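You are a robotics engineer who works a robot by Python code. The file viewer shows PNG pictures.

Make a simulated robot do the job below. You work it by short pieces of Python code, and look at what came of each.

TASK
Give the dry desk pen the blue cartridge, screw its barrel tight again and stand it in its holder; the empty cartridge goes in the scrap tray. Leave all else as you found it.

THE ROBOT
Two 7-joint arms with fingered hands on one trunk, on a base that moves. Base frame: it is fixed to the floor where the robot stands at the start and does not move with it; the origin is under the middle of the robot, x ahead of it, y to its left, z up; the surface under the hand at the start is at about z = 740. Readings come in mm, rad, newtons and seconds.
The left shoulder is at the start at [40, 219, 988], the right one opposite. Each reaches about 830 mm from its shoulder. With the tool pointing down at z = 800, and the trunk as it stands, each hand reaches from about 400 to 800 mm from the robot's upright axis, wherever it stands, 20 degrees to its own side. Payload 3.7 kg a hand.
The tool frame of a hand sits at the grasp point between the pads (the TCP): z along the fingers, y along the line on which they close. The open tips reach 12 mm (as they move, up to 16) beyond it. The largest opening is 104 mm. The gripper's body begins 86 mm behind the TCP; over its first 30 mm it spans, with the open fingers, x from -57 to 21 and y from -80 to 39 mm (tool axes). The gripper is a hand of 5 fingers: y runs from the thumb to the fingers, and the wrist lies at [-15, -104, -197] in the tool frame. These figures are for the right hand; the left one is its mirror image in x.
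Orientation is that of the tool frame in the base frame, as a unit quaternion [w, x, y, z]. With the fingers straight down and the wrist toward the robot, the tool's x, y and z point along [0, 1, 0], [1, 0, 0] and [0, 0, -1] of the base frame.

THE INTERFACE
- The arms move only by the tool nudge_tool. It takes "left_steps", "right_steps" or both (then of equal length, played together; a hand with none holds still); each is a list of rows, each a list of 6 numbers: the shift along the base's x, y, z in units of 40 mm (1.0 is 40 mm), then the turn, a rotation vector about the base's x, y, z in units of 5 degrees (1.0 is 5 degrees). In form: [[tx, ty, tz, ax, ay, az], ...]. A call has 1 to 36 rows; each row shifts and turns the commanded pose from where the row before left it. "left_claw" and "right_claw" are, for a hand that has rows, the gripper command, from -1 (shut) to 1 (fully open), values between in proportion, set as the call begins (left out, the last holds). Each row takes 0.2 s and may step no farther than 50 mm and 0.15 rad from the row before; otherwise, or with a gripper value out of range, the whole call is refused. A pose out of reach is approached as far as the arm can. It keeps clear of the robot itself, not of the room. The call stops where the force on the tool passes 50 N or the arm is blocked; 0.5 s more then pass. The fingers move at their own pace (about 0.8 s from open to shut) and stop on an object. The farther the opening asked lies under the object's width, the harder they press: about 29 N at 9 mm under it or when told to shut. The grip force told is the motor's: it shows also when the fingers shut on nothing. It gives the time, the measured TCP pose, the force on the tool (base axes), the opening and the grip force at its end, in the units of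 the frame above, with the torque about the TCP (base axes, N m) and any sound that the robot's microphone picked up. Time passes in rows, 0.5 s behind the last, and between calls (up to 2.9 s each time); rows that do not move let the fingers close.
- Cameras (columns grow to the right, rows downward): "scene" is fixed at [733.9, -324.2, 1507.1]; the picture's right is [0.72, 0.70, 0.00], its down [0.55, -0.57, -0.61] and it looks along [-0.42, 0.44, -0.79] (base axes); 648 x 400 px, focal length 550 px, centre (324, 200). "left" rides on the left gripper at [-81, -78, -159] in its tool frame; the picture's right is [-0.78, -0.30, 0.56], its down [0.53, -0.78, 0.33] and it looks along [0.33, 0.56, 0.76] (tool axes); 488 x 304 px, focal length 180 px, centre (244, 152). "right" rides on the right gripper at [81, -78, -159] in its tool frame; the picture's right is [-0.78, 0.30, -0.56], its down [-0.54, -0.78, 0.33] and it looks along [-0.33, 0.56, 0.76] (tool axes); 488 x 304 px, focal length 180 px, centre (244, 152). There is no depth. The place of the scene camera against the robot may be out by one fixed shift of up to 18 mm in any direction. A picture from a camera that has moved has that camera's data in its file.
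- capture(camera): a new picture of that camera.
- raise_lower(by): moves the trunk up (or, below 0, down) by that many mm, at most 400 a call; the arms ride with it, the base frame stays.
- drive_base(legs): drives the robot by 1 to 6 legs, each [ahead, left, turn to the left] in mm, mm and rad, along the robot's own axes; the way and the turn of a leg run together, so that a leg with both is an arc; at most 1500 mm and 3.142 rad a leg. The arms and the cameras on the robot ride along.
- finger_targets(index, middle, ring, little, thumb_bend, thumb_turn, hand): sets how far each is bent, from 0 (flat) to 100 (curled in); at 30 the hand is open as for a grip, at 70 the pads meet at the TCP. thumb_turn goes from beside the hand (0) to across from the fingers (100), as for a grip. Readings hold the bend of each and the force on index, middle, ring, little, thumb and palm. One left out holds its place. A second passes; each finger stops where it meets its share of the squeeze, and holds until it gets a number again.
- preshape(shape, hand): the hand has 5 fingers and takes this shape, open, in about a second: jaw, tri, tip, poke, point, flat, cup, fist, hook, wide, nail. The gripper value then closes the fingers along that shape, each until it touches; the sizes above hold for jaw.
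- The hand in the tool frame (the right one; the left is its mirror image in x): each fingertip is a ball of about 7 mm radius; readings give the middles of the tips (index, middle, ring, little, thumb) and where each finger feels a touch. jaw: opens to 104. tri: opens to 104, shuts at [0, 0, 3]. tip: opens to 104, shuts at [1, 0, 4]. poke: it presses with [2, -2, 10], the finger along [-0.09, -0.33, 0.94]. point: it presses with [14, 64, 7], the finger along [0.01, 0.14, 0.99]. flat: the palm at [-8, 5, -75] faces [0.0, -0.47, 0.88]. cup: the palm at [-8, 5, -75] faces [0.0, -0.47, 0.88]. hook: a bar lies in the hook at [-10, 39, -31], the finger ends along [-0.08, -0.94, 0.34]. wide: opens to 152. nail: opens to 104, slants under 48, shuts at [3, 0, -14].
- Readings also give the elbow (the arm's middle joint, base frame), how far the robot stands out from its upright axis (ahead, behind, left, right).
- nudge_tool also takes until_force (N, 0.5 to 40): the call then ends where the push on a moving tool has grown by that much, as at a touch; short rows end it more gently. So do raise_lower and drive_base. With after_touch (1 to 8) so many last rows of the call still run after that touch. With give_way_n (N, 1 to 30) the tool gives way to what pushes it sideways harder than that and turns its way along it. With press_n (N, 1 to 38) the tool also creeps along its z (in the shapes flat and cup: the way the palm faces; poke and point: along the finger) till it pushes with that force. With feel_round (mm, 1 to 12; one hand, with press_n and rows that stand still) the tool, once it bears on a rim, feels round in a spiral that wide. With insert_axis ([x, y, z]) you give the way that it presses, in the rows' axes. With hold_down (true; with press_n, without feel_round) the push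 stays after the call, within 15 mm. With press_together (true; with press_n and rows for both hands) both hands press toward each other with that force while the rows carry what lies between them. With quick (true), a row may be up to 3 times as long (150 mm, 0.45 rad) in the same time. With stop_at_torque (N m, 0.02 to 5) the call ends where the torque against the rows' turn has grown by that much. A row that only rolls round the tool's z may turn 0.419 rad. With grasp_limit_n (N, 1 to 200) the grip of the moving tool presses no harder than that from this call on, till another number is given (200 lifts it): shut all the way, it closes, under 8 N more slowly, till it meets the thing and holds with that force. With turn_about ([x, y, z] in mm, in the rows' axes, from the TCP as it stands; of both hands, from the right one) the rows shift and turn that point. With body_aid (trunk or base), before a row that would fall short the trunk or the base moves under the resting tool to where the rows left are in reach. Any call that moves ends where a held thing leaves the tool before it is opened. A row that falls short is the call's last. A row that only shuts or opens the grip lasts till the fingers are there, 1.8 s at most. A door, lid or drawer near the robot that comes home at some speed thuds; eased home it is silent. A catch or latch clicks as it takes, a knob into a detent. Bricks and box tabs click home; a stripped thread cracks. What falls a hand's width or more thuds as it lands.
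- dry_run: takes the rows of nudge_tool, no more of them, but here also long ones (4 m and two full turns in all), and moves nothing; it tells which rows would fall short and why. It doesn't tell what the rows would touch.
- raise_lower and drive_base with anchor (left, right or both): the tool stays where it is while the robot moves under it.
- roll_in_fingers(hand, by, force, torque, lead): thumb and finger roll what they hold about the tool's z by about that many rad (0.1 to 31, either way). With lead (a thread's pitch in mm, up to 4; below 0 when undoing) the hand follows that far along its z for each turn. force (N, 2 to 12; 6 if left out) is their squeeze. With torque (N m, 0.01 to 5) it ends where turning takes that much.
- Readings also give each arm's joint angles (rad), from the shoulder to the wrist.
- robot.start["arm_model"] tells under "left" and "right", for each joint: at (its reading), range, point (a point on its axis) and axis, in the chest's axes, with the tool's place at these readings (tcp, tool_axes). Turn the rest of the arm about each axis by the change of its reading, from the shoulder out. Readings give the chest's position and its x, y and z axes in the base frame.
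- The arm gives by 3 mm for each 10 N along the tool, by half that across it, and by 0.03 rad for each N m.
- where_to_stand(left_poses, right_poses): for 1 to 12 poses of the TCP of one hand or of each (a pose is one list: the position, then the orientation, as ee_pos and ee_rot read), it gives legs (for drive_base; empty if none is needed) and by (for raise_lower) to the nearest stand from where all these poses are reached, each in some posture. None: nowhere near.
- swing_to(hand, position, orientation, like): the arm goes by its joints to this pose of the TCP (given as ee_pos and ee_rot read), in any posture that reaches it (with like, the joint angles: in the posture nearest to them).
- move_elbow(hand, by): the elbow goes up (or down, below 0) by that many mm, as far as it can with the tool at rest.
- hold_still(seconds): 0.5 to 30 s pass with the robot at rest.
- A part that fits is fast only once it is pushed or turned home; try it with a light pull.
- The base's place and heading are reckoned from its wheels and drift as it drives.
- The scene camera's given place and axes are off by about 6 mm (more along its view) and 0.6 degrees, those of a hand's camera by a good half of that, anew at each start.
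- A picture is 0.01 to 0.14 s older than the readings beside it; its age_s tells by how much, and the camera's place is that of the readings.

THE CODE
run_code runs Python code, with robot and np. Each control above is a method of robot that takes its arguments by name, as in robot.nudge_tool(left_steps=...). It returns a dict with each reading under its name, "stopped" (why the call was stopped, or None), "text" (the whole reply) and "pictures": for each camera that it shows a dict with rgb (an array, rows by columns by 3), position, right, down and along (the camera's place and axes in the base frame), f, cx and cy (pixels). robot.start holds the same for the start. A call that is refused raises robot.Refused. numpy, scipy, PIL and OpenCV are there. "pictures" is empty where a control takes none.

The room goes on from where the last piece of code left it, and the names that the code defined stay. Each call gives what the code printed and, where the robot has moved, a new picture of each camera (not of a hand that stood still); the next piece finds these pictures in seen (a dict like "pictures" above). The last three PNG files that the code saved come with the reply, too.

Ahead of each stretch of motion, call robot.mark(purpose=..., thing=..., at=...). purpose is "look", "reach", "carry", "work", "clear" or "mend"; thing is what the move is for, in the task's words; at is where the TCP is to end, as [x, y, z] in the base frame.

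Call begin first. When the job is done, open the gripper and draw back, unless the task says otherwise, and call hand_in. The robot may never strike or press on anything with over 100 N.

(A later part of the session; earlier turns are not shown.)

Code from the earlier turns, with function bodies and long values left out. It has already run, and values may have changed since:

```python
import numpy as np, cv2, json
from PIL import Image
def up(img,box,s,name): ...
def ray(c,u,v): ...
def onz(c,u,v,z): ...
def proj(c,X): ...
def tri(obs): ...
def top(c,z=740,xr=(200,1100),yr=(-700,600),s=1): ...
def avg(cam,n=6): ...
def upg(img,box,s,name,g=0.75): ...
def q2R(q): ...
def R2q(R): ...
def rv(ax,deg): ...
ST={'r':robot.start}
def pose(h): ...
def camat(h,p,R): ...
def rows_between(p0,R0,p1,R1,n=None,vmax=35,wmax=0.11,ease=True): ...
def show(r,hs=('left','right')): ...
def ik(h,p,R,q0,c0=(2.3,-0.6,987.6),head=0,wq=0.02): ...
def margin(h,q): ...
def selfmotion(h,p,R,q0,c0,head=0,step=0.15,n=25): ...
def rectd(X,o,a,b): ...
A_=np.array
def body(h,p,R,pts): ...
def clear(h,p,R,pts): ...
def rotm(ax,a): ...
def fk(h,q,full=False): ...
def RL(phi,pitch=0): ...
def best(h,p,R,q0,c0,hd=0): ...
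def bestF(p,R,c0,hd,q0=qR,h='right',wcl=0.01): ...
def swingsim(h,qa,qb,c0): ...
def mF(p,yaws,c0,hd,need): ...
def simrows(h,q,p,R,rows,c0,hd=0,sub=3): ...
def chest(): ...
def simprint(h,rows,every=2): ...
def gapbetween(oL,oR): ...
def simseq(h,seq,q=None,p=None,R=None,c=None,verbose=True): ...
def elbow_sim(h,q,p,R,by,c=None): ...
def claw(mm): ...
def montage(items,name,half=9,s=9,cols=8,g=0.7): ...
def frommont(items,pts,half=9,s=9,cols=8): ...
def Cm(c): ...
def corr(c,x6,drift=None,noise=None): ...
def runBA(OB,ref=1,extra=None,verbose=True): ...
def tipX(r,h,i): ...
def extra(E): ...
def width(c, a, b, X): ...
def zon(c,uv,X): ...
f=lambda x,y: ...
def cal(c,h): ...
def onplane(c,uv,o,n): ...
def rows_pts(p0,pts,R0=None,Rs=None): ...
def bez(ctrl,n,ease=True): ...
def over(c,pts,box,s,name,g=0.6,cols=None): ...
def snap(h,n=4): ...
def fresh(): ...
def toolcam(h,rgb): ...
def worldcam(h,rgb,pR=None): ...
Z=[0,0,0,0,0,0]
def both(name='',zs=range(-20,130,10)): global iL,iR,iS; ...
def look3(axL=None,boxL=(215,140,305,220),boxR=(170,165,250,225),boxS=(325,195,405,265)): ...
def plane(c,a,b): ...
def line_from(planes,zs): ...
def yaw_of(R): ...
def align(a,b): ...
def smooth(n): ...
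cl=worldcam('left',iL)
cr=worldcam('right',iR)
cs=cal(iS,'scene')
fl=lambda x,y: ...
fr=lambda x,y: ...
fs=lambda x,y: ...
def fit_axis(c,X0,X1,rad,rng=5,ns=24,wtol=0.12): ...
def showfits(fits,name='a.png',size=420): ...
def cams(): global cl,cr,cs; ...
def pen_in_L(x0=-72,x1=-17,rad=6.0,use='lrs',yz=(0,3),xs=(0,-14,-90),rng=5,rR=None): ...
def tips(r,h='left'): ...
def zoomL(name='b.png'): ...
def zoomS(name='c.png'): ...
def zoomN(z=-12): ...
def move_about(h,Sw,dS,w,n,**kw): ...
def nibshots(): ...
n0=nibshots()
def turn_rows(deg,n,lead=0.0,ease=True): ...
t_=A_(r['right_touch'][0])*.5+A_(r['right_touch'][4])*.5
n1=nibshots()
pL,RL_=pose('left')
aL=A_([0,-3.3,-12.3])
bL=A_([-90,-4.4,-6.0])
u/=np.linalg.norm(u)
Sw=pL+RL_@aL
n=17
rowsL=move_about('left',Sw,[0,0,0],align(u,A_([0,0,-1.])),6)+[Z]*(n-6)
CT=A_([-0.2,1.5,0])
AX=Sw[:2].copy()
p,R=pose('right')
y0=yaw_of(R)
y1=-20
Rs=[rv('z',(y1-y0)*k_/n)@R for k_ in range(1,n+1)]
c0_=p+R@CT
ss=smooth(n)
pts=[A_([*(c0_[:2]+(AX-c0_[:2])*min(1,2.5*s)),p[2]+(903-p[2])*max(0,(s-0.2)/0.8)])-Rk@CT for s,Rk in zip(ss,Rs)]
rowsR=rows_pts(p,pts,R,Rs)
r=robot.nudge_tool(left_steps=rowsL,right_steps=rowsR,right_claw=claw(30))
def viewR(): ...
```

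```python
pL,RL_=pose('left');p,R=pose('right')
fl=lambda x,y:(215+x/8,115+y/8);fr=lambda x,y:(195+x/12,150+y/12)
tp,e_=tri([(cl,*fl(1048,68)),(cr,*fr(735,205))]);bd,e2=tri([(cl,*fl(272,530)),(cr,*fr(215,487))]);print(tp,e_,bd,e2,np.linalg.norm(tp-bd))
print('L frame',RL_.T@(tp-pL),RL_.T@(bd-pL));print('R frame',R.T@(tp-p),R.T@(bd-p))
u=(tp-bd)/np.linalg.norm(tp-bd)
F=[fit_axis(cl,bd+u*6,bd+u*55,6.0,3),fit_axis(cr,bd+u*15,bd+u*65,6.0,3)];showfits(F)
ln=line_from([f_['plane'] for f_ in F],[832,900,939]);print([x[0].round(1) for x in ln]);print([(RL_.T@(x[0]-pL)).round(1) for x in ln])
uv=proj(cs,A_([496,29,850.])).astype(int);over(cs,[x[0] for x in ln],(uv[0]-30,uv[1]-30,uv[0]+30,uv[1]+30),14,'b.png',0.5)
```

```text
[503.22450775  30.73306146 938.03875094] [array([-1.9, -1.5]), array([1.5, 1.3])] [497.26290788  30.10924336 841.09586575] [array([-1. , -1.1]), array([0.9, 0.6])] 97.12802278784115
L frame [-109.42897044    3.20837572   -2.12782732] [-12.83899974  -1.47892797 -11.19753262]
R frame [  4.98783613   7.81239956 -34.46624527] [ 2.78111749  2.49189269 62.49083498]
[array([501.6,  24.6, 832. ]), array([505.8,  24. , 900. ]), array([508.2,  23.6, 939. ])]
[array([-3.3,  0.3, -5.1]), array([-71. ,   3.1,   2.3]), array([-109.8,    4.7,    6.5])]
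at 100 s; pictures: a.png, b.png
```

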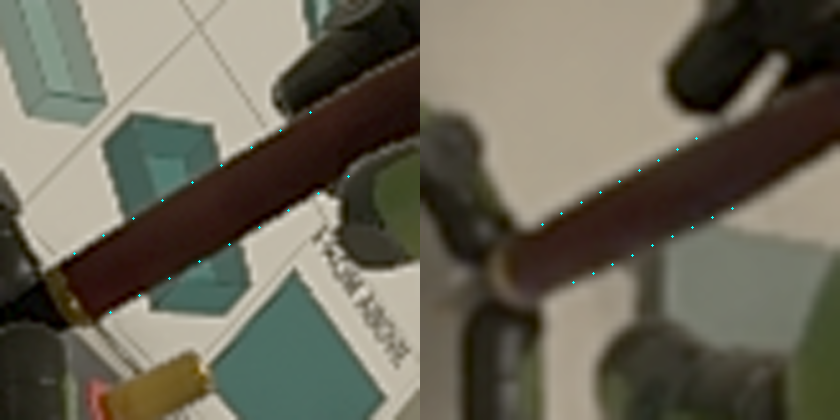

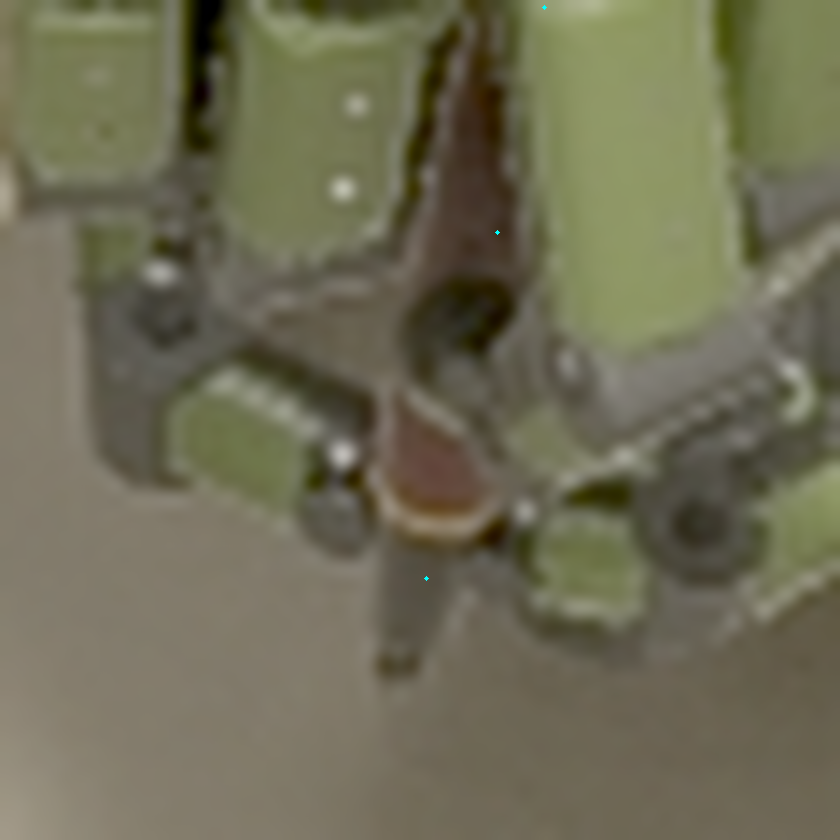

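```python
pL,RL_=pose('left');Sw=pL+RL_@[-3,-2.4,-11];u=A_([0.063,0.0,1.0]);u/=np.linalg.norm(u)
rowsL=move_about('left',Sw,[0,0,0],align(u,A_([0,0,1.])),2)
r=robot.nudge_tool(left_steps=rowsL,right_steps=[[0.5/40,0.75/40,0,0,0,0]]*2,right_claw=claw(22));ST['r']=r;tips(r)
r=robot.nudge_tool(right_steps=[Z,Z],right_claw=-1,grasp_limit_n=15);show(r);tips(r);print(r['right_fingertips'])
viewR();n0=nibshots()
```

```text
left tips [[-3.6, 7.6, -13.8], [8.2, -2.4, -58.0], [-3.1, -12.2, -14.9]] touch [[-2.9, 3.2, -9.9], None, None, None, [-3.2, -7.4, -12.9]] ff [17.5, 0.0, 0.0, 0.0, 16.3, 0.0] gap 3.7
t 102.2 stopped None
left pos [504.7, 19.7, 829.5] rot [0.633, 0.373, 0.558, -0.386] F [-0.1, 0.6, -0.1] T [0.02, -0.01, 0.0] gap 3.5 gf 17.9 ff [17.7, 0.0, 0.1, 0.1, 16.9, 0.0]
right pos [495.8, 30.0, 901.9] rot [0.002, 0.818, 0.575, -0.004] F [0.9, 0.4, -0.4] T [-0.07, -0.03, 0.0] gap 4.0 gf 15.1 ff [10.5, 10.5, 0.0, 0.1, 14.3, 0.0]
   left_mean force [-0.33, 0.07, 0.07]
   left_touch [[-3.1, 3.1, -9.7], None, None, None, [-3.0, -6.5, -11.9]]
   right_mean force [0.24, 0.04, -0.03]
   right_touch [[6.0, 6.6, 4.8], [-4.8, 6.4, 7.9], None, None, [-0.2, -4.2, 2.9]]
   right joints allow a turn about the tool's z of [1.047, -4.189]
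left tips [[-4.8, 6.9, -13.6], [8.2, -2.4, -58.0], [-4.1, -11.6, -14.9]] touch [[-3.1, 3.1, -9.7], None, None, None, [-3.0, -6.5, -11.9]] ff [17.7, 0.0, 0.1, 0.1, 16.9, 0.0] gap 3.5
[[9.2, 10.0, 5.4], [-8.8, 8.8, 4.0], [-24.9, -7.0, -62.2], [-35.9, -6.2, -67.0], [0.0, -8.6, 2.0]]
at 102 s; pictures: scene, right, left, a.png, b.png
```

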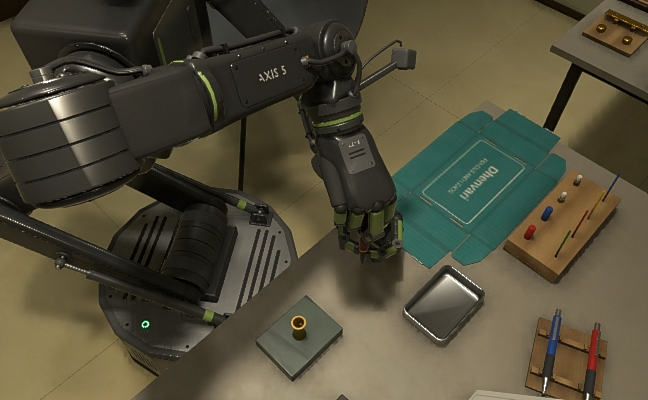

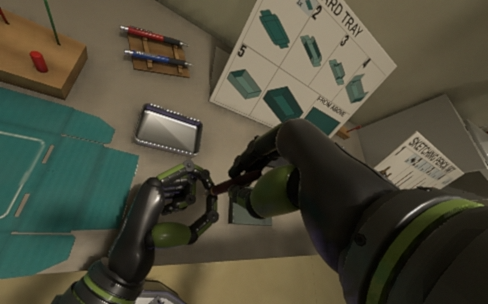

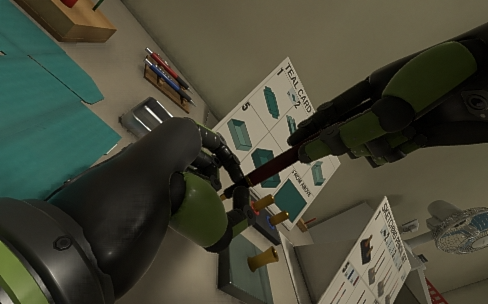

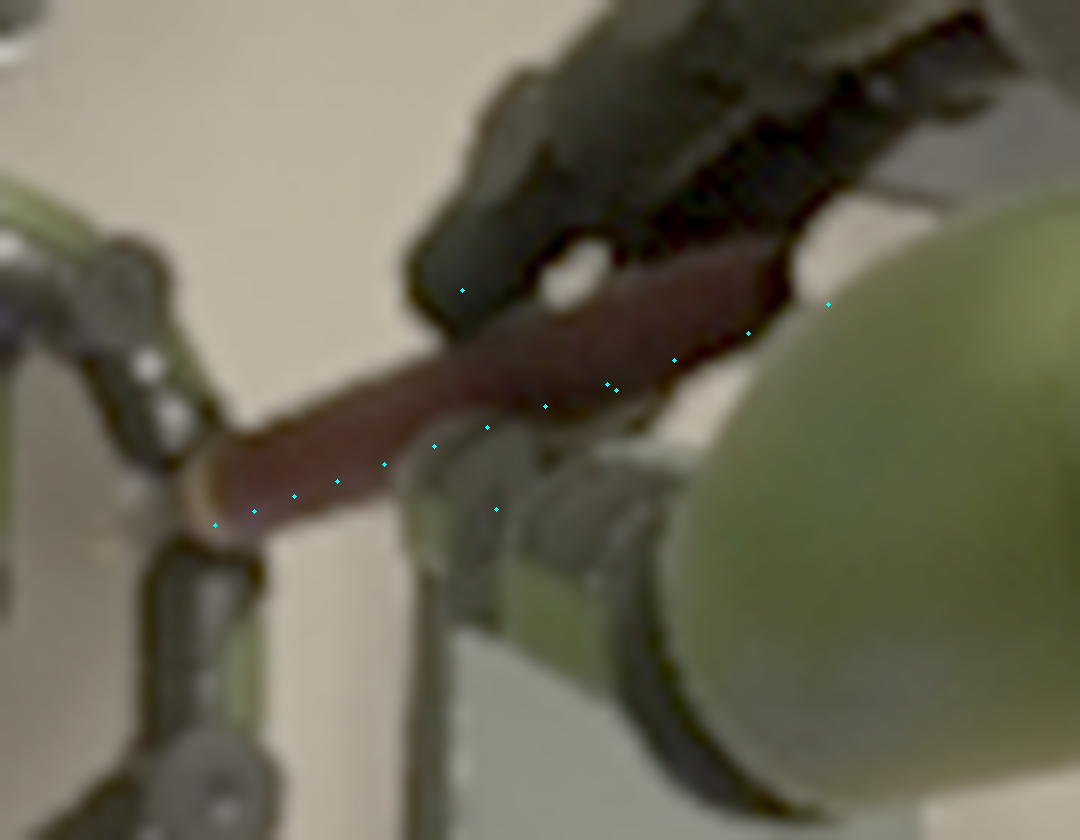

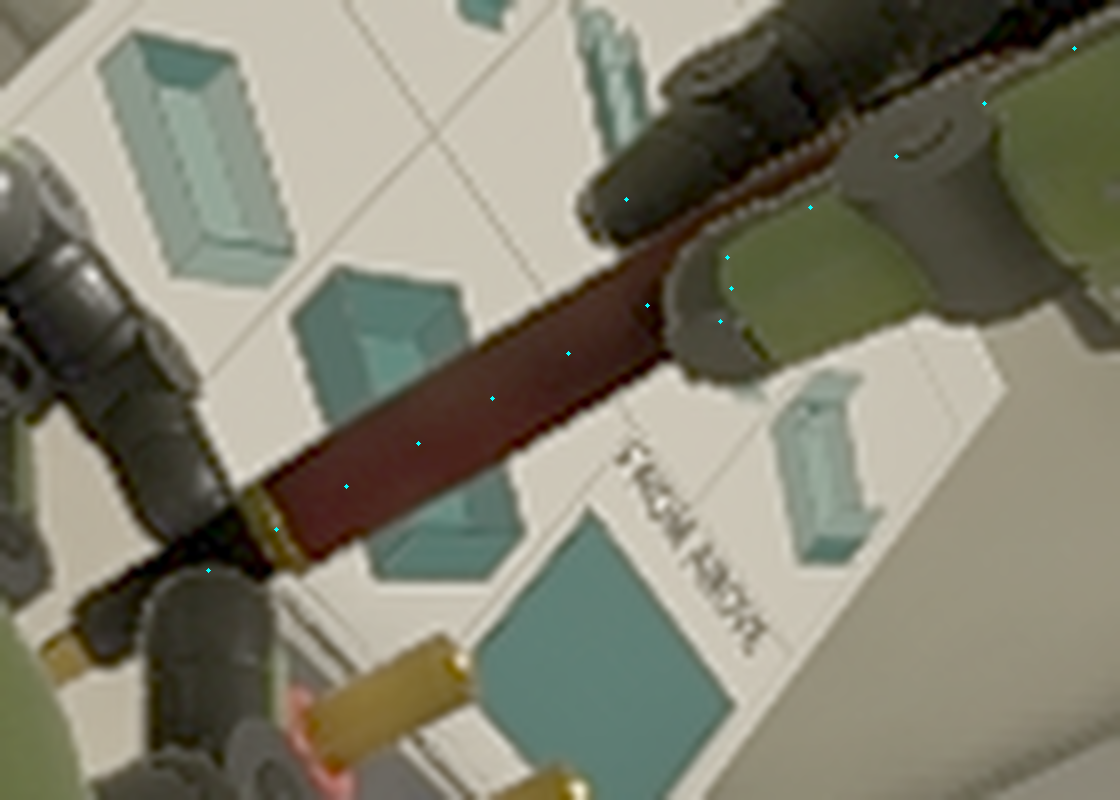

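```python
CT=A_([0.6,2.6,0])
p,R=pose('right')
robot.mark(purpose='work',thing="pen's barrel",at=p.tolist())
r=robot.nudge_tool(right_steps=turn_rows(70,5,1.0),turn_about=(R@CT).tolist(),stop_at_torque=0.25);show(r);tips(r);print(r['right_fingertips'])
n1=nibshots();Image.fromarray(np.vstack([n0,n1])).save('c.png');viewR()
```

```text
t 103.7 stopped None
left pos [504.6, 19.5, 829.8] rot [0.632, 0.372, 0.558, -0.387] F [1.2, 0.3, 0.4] T [-0.04, 0.03, 0.02] gap 3.9 gf 18.1 ff [17.0, 0.0, 0.1, 0.0, 15.7, 0.0]
right pos [497.1, 26.4, 903.0] rot [0.003, 0.342, 0.94, -0.002] F [0.0, -0.6, 0.1] T [-0.02, 0.01, -0.02] gap 3.3 gf 14.9 ff [11.7, 13.9, 0.0, 0.0, 15.6, 0.0]
   left_touch [[-5.2, 2.0, -8.9], None, None, None, [-1.9, -7.9, -12.9]]
   right_touch [[5.8, 9.1, 5.3], [-4.5, 4.6, 5.5], None, None, [3.6, -2.4, 2.4]]
   right joints allow a turn about the tool's z of [2.269, -3.142]
left tips [[-5.1, 6.5, -15.3], [8.2, -2.4, -58.0], [-2.9, -13.1, -14.8]] touch [[-5.2, 2.0, -8.9], None, None, None, [-1.9, -7.9, -12.9]] ff [17.0, 0.0, 0.1, 0.0, 15.7, 0.0] gap 3.9
[[8.1, 12.0, 4.6], [-9.4, 5.3, 2.1], [-25.2, -4.0, -64.6], [-36.4, -5.9, -70.1], [4.1, -8.1, 1.3]]
at 104 s; pictures: scene, right, c.png, a.png, b.png
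```

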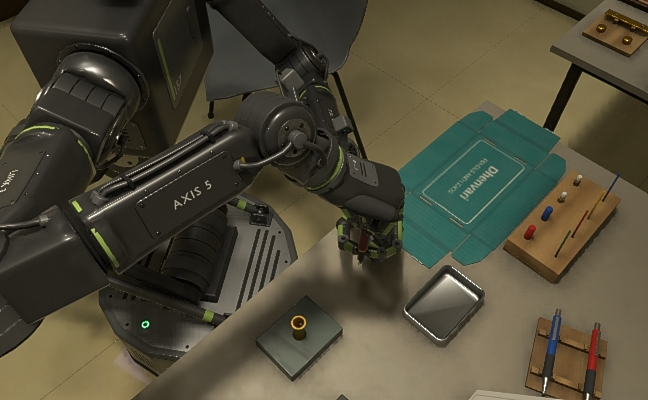

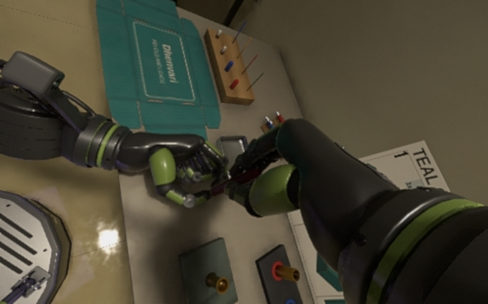

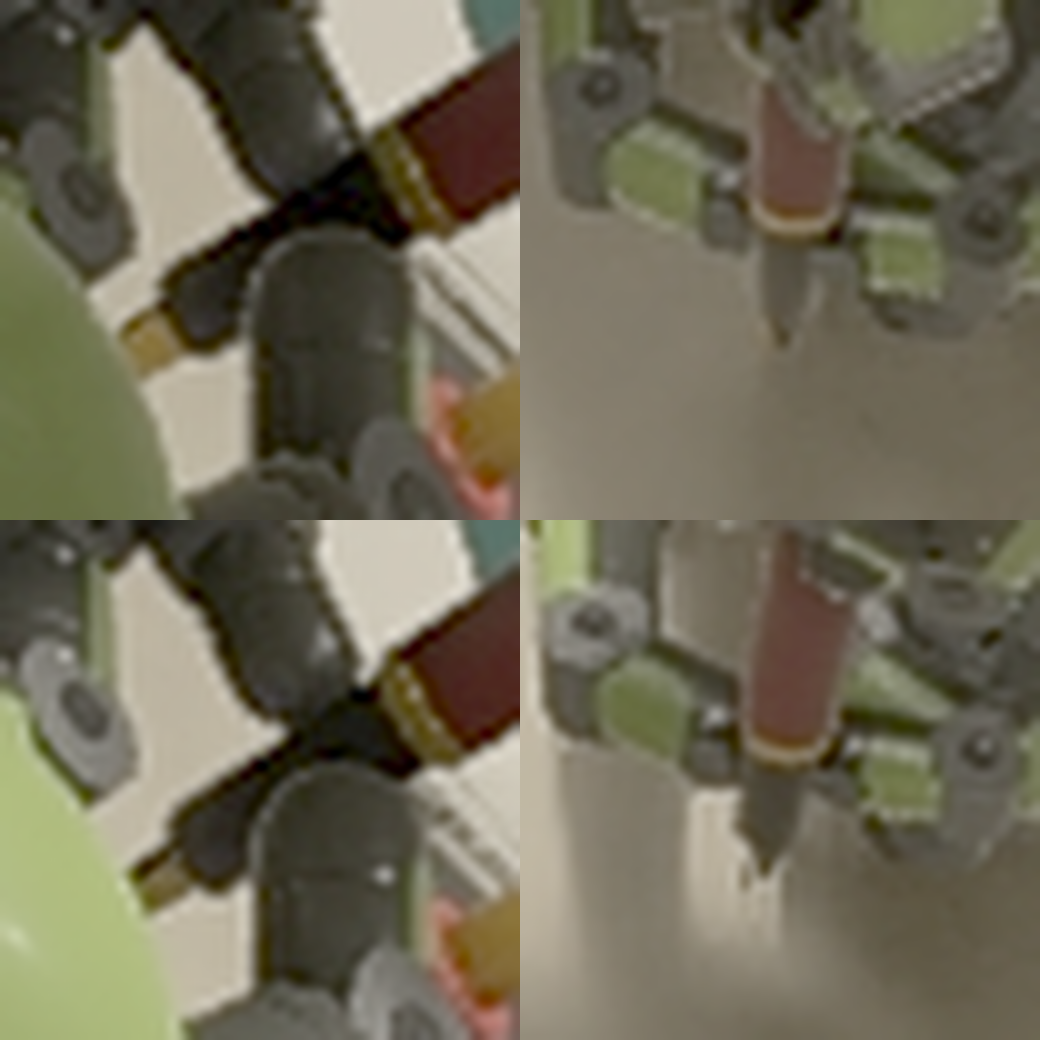

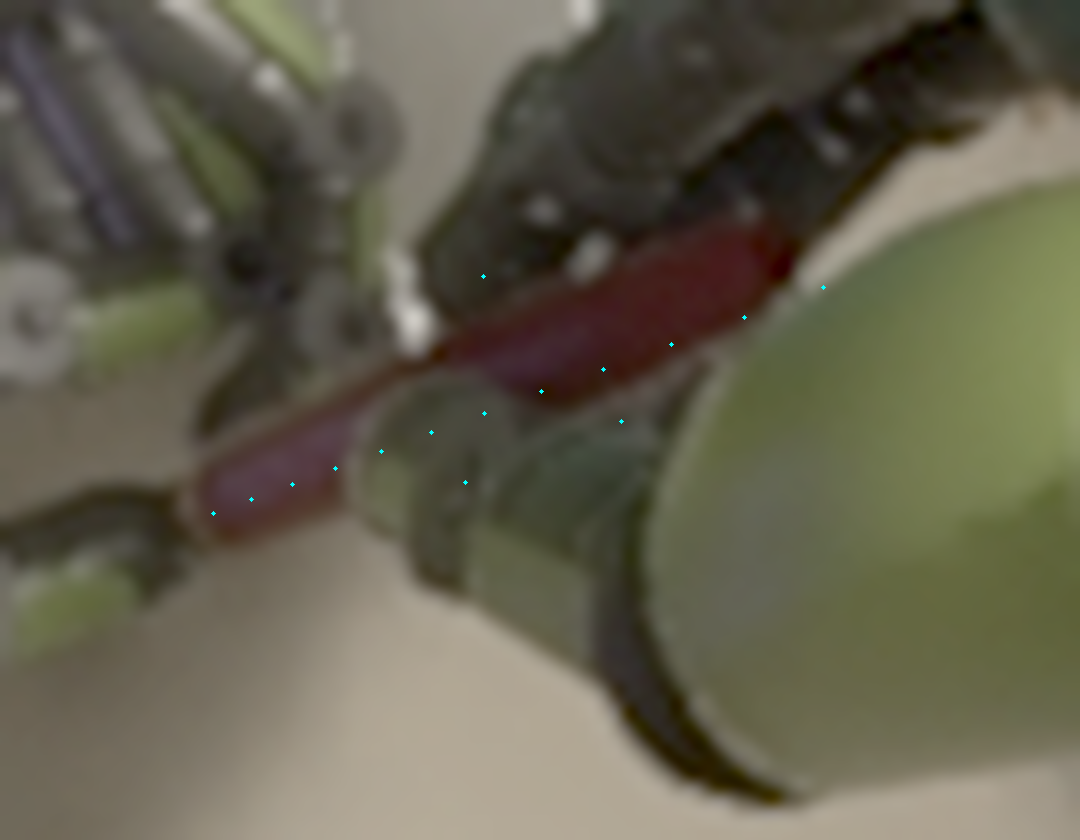

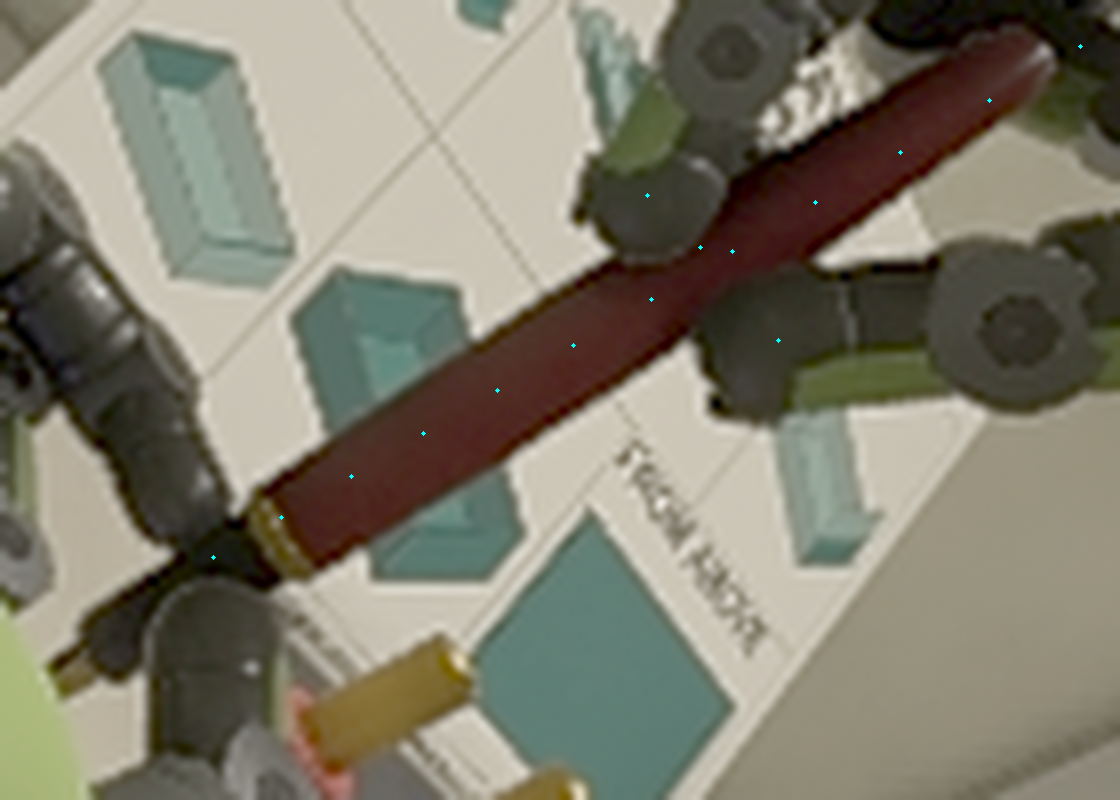

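```python
for i in range(3):
    r=robot.hold_still(seconds=0.5);ST['r']=r
    print(r['time_s'],'TL',r['left_torque'],'TR',r['right_torque'],'FL',r['left_contact_force']);tips(r);print('   R',A_(r['right_fingertips'])[[0,1,4]].tolist(),r['right_finger forces'])
print(r['text'])
n2=nibshots();Image.fromarray(np.vstack([n1,n2])).save('c.png')
```

```text
104.2 TL [-0.04, -0.01, 0.07] TR [-0.02, -0.01, -0.05] FL [-0.1, 0.3, 0.6]
left tips [[-4.2, 6.8, -14.4], [8.2, -2.4, -58.0], [-2.9, -13.1, -14.8]] touch [[-4.3, 1.3, -9.4], None, None, None, [-2.9, -9.2, -13.0]] ff [16.1, 0.0, 0.0, 0.1, 14.7, 0.0] gap 3.3
   R [[10.0, 11.3, 4.6], [-10.2, 5.3, 2.0], [4.2, -7.5, 1.8]] [10.6, 17.1, 0.0, 0.1, 15.4, 0.0]
104.7 TL [0.0, 0.01, 0.04] TR [-0.03, -0.03, -0.09] FL [-1.2, 0.9, -0.2]
left tips [[-4.2, 6.8, -14.4], [8.2, -2.4, -58.0], [-2.9, -13.1, -14.8]] touch [[-4.1, 2.2, -8.6], None, None, None, [-3.3, -7.9, -13.1]] ff [16.9, 0.0, 0.0, 0.0, 15.4, 0.0] gap 3.5
   R [[10.5, 11.1, 5.4], [-10.2, 5.3, 2.0], [4.2, -7.5, 1.8]] [10.4, 19.2, 0.0, 0.0, 16.3, 0.0]
105.2 TL [0.01, -0.03, 0.06] TR [0.08, 0.02, -0.03] FL [-1.2, -1.0, 0.8]
left tips [[-4.2, 6.8, -14.4], [8.2, -2.4, -58.0], [-3.3, -11.4, -15.7]] touch [[-1.4, 1.7, -9.6], None, None, None, [-3.4, -7.9, -11.8]] ff [15.0, 0.0, 0.1, 0.1, 16.8, 0.1] gap 3.4
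   R [[9.3, 7.9, 4.3], [-9.1, 5.0, 3.3], [-9.7, -2.0, -0.1]] [10.8, 0.0, 0.0, 0.0, 9.3, 0.0]
time_s: 105.2
left_ee_pos: [504.3, 18.5, 830.2]
left_ee_rot: [0.633, 0.372, 0.558, -0.387]
left_contact_force: [-1.2, -1.0, 0.8]
left_mean force: [-0.39, 0.37, 0.88]
left_torque: [0.01, -0.03, 0.06]
left_finger_gap: 3.4
left_finger_force: 17.9
left_shape: nail
left_bend: [75.0, 100.0, 100.0, 100.0, 50.0, 100.0]
left_finger forces: [15.0, 0.0, 0.1, 0.1, 16.8, 0.1]
left_fingertips: [[-4.2, 6.8, -14.4], [8.2, -2.4, -58.0], [24.5, -4.6, -65.0], [37.4, -5.1, -70.3], [-3.3, -11.4, -15.7]]
left_touch: [[-1.4, 1.7, -9.6], -, -, -, [-3.4, -7.9, -11.8]]
left_joint angles: [0.696, 0.01, -1.185, 1.536, -0.264, -0.166, 2.499]
left_elbow: [81.3, 308.7, 745.6]
right_ee_pos: [497.0, 26.3, 902.6]
right_ee_rot: [0.002, 0.343, 0.939, -0.002]
right_contact_force: [0.7, 0.7, 0.2]
right_mean force: [0.84, 0.13, 0.15]
right_torque: [0.08, 0.02, -0.03]
right_finger_gap: 2.4
right_finger_force: 14.9
right_shape: tri
right_bend: [70.0, 71.0, 100.0, 100.0, 72.0, 100.0]
right_finger forces: [10.8, 0.0, 0.0, 0.0, 9.3, 0.0]
right_fingertips: [[9.3, 7.9, 4.3], [-9.1, 5.0, 3.3], [-25.2, -4.0, -64.6], [-36.4, -5.9, -70.1], [-9.7, -2.0, -0.1]]
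right_touch: [[6.3, 4.4, 3.7], -, -, -, [-6.2, -2.9, -2.1]]
right_joint angles: [-0.531, 1.927, 0.82, 2.185, 1.573, -1.08, 0.688]
right_elbow: [392.1, -348.4, 1086.0]
trunk travel left (down, up): [-223.0, 249.0]
robot x, y, heading: [1.2, -4.0, 0.62]
stands out: [479.0, 429.0, 279.0, 588.0]
chest position: [1.4, -2.4, 985.6]
chest axes: [[0.8136, 0.5814, -0.0007], [-0.5814, 0.8136, 0.0021], [0.0018, -0.0013, 1.0]]
at 105 s; pictures: scene, c.png
```

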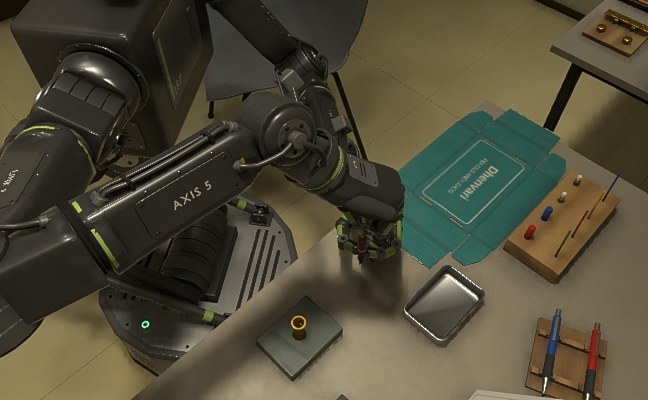

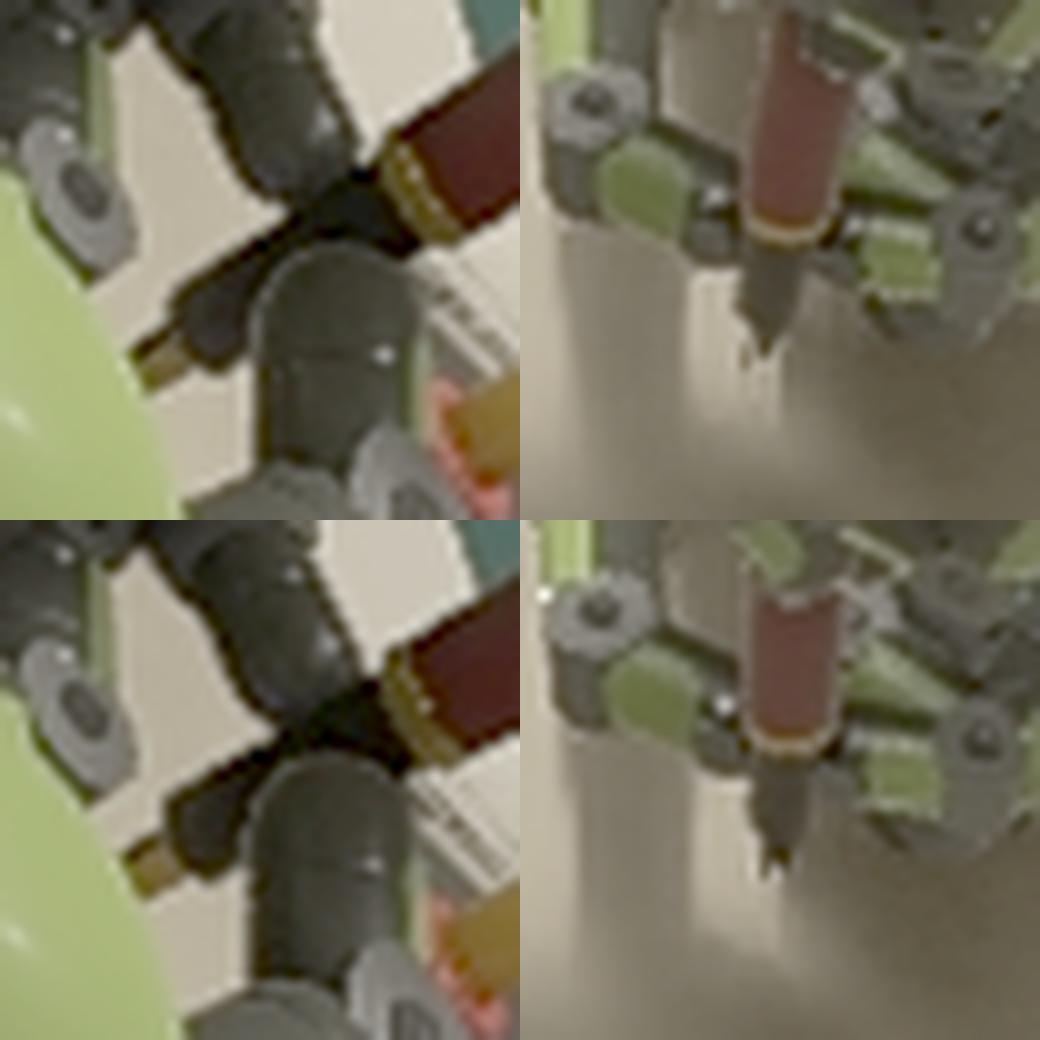

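```python
p,R=pose('right')
robot.mark(purpose='mend',thing="pen's barrel",at=p.tolist())
r=robot.nudge_tool(right_steps=[Z],right_claw=claw(20),grasp_limit_n=18);ST['r']=r;tips(r);print(r['right_fingertips'],r['right_bend'])
r=robot.nudge_tool(left_steps=[Z,Z],left_claw=-1,grasp_limit_n=25);ST['r']=r;tips(r)
viewR();n0=nibshots();Image.fromarray(np.vstack([n2,n0])).save('c.png')
```

```text
left tips [[-3.8, 6.9, -12.9], [8.2, -2.4, -58.0], [-3.3, -11.4, -15.7]] touch [[-2.4, 2.2, -10.5], None, None, None, [-2.2, -6.8, -10.7]] ff [15.9, 0.0, 0.0, 0.0, 17.5, 0.0] gap 2.9
[[8.3, 16.6, 4.1], [-8.2, 17.0, 3.3], [-25.1, -6.6, -56.6], [-36.1, -8.4, -62.4], [-0.1, -18.7, 3.3]] [62.0, 62.0, 95.0, 96.0, 63.0, 100.0]
left tips [[-3.8, 6.9, -12.9], [8.2, -2.4, -58.0], [-3.3, -11.4, -15.7]] touch [[-2.2, 2.8, -9.4], None, None, None, [-2.2, -7.1, -10.1]] ff [21.2, 0.0, 0.1, 0.1, 22.4, 0.0] gap 2.5
at 107 s; pictures: scene, right, a.png, b.png, c.png
```

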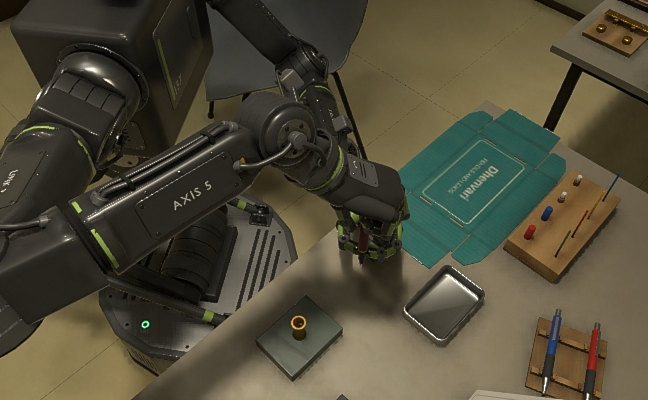

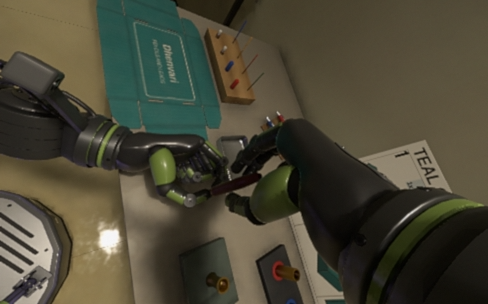

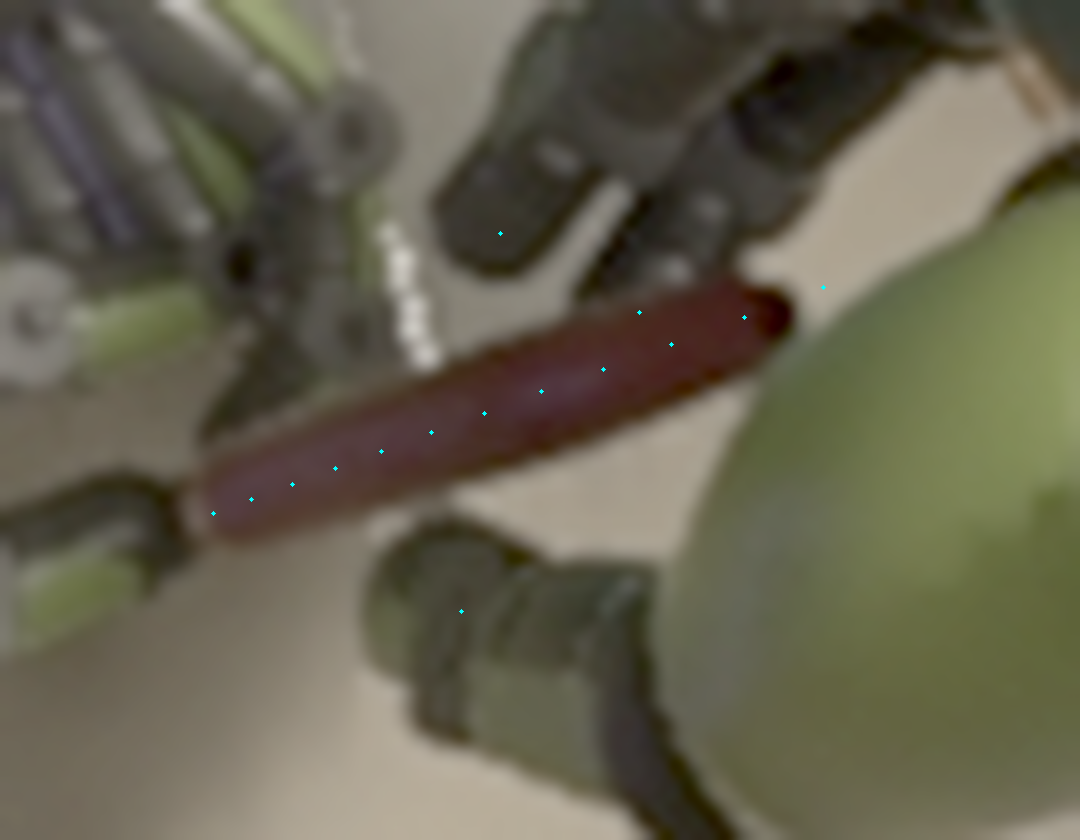

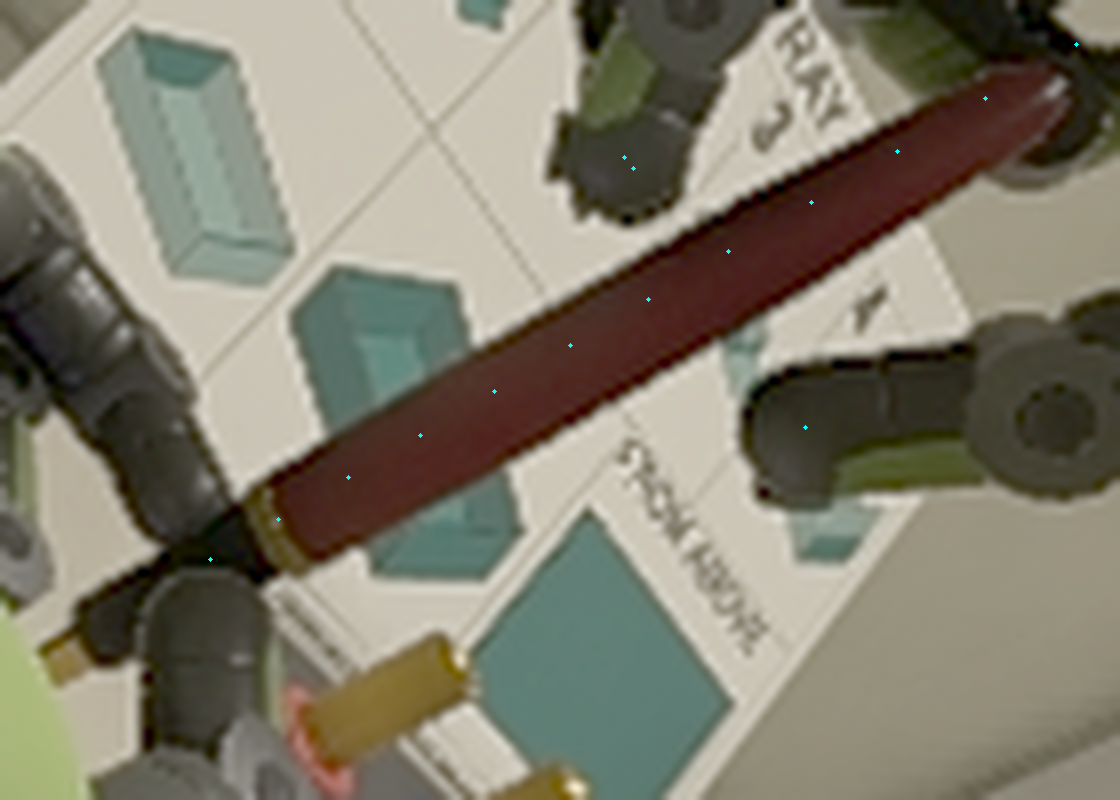

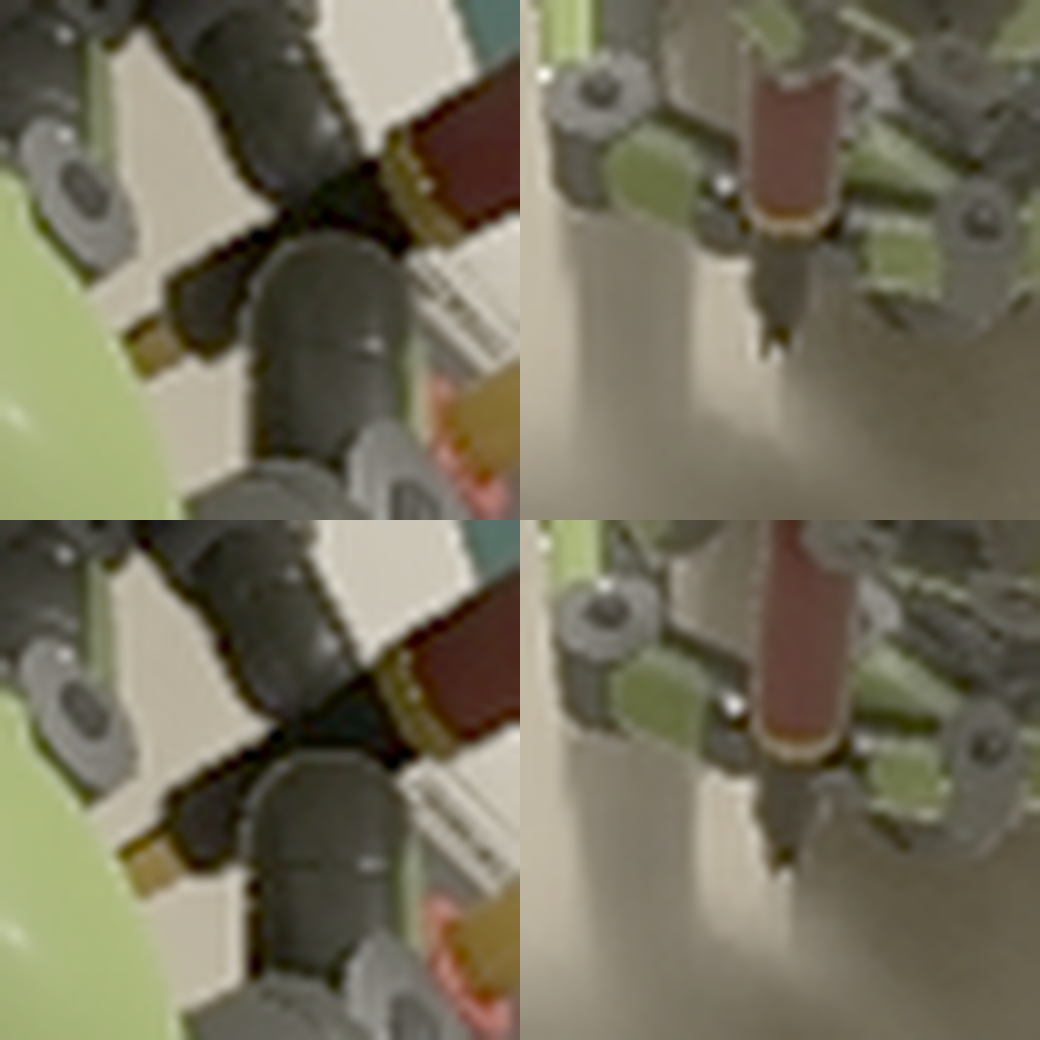

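```python
def rt(r): print('R tips',A_(r['right_fingertips'])[[0,1,4]].tolist(),'touch',r.get('right_touch'),'ff',r['right_finger forces'],'bend',r['right_bend'],'Tz L/R',r['left_torque'][2],r['right_torque'][2])
r=robot.finger_targets(index=68.5,middle=68.5,thumb_bend=82,hand='right');ST['r']=r;rt(r);tips(r)
viewR()
```

```text
R tips [[6.8, 18.8, 6.2], [-13.1, 13.9, 5.4], [4.0, 3.7, -3.4]] touch [[3.1, 15.8, 5.6], [-7.9, 13.4, 6.4], None, None, [3.2, 7.7, -3.1]] ff [7.2, 7.7, 0.1, 0.0, 11.7, 0.0] bend [58.0, 63.0, 95.0, 96.0, 68.0, 100.0] Tz L/R -0.03 0.05
left tips [[-3.8, 6.9, -12.9], [8.2, -2.4, -58.0], [-4.1, -11.0, -14.4]] touch [[-4.3, 3.2, -9.1], None, None, None, [-2.4, -7.7, -9.2]] ff [23.6, 0.0, 0.0, 0.0, 26.6, 0.1] gap 2.3
at 108 s; pictures: scene, right, a.png, b.png
```

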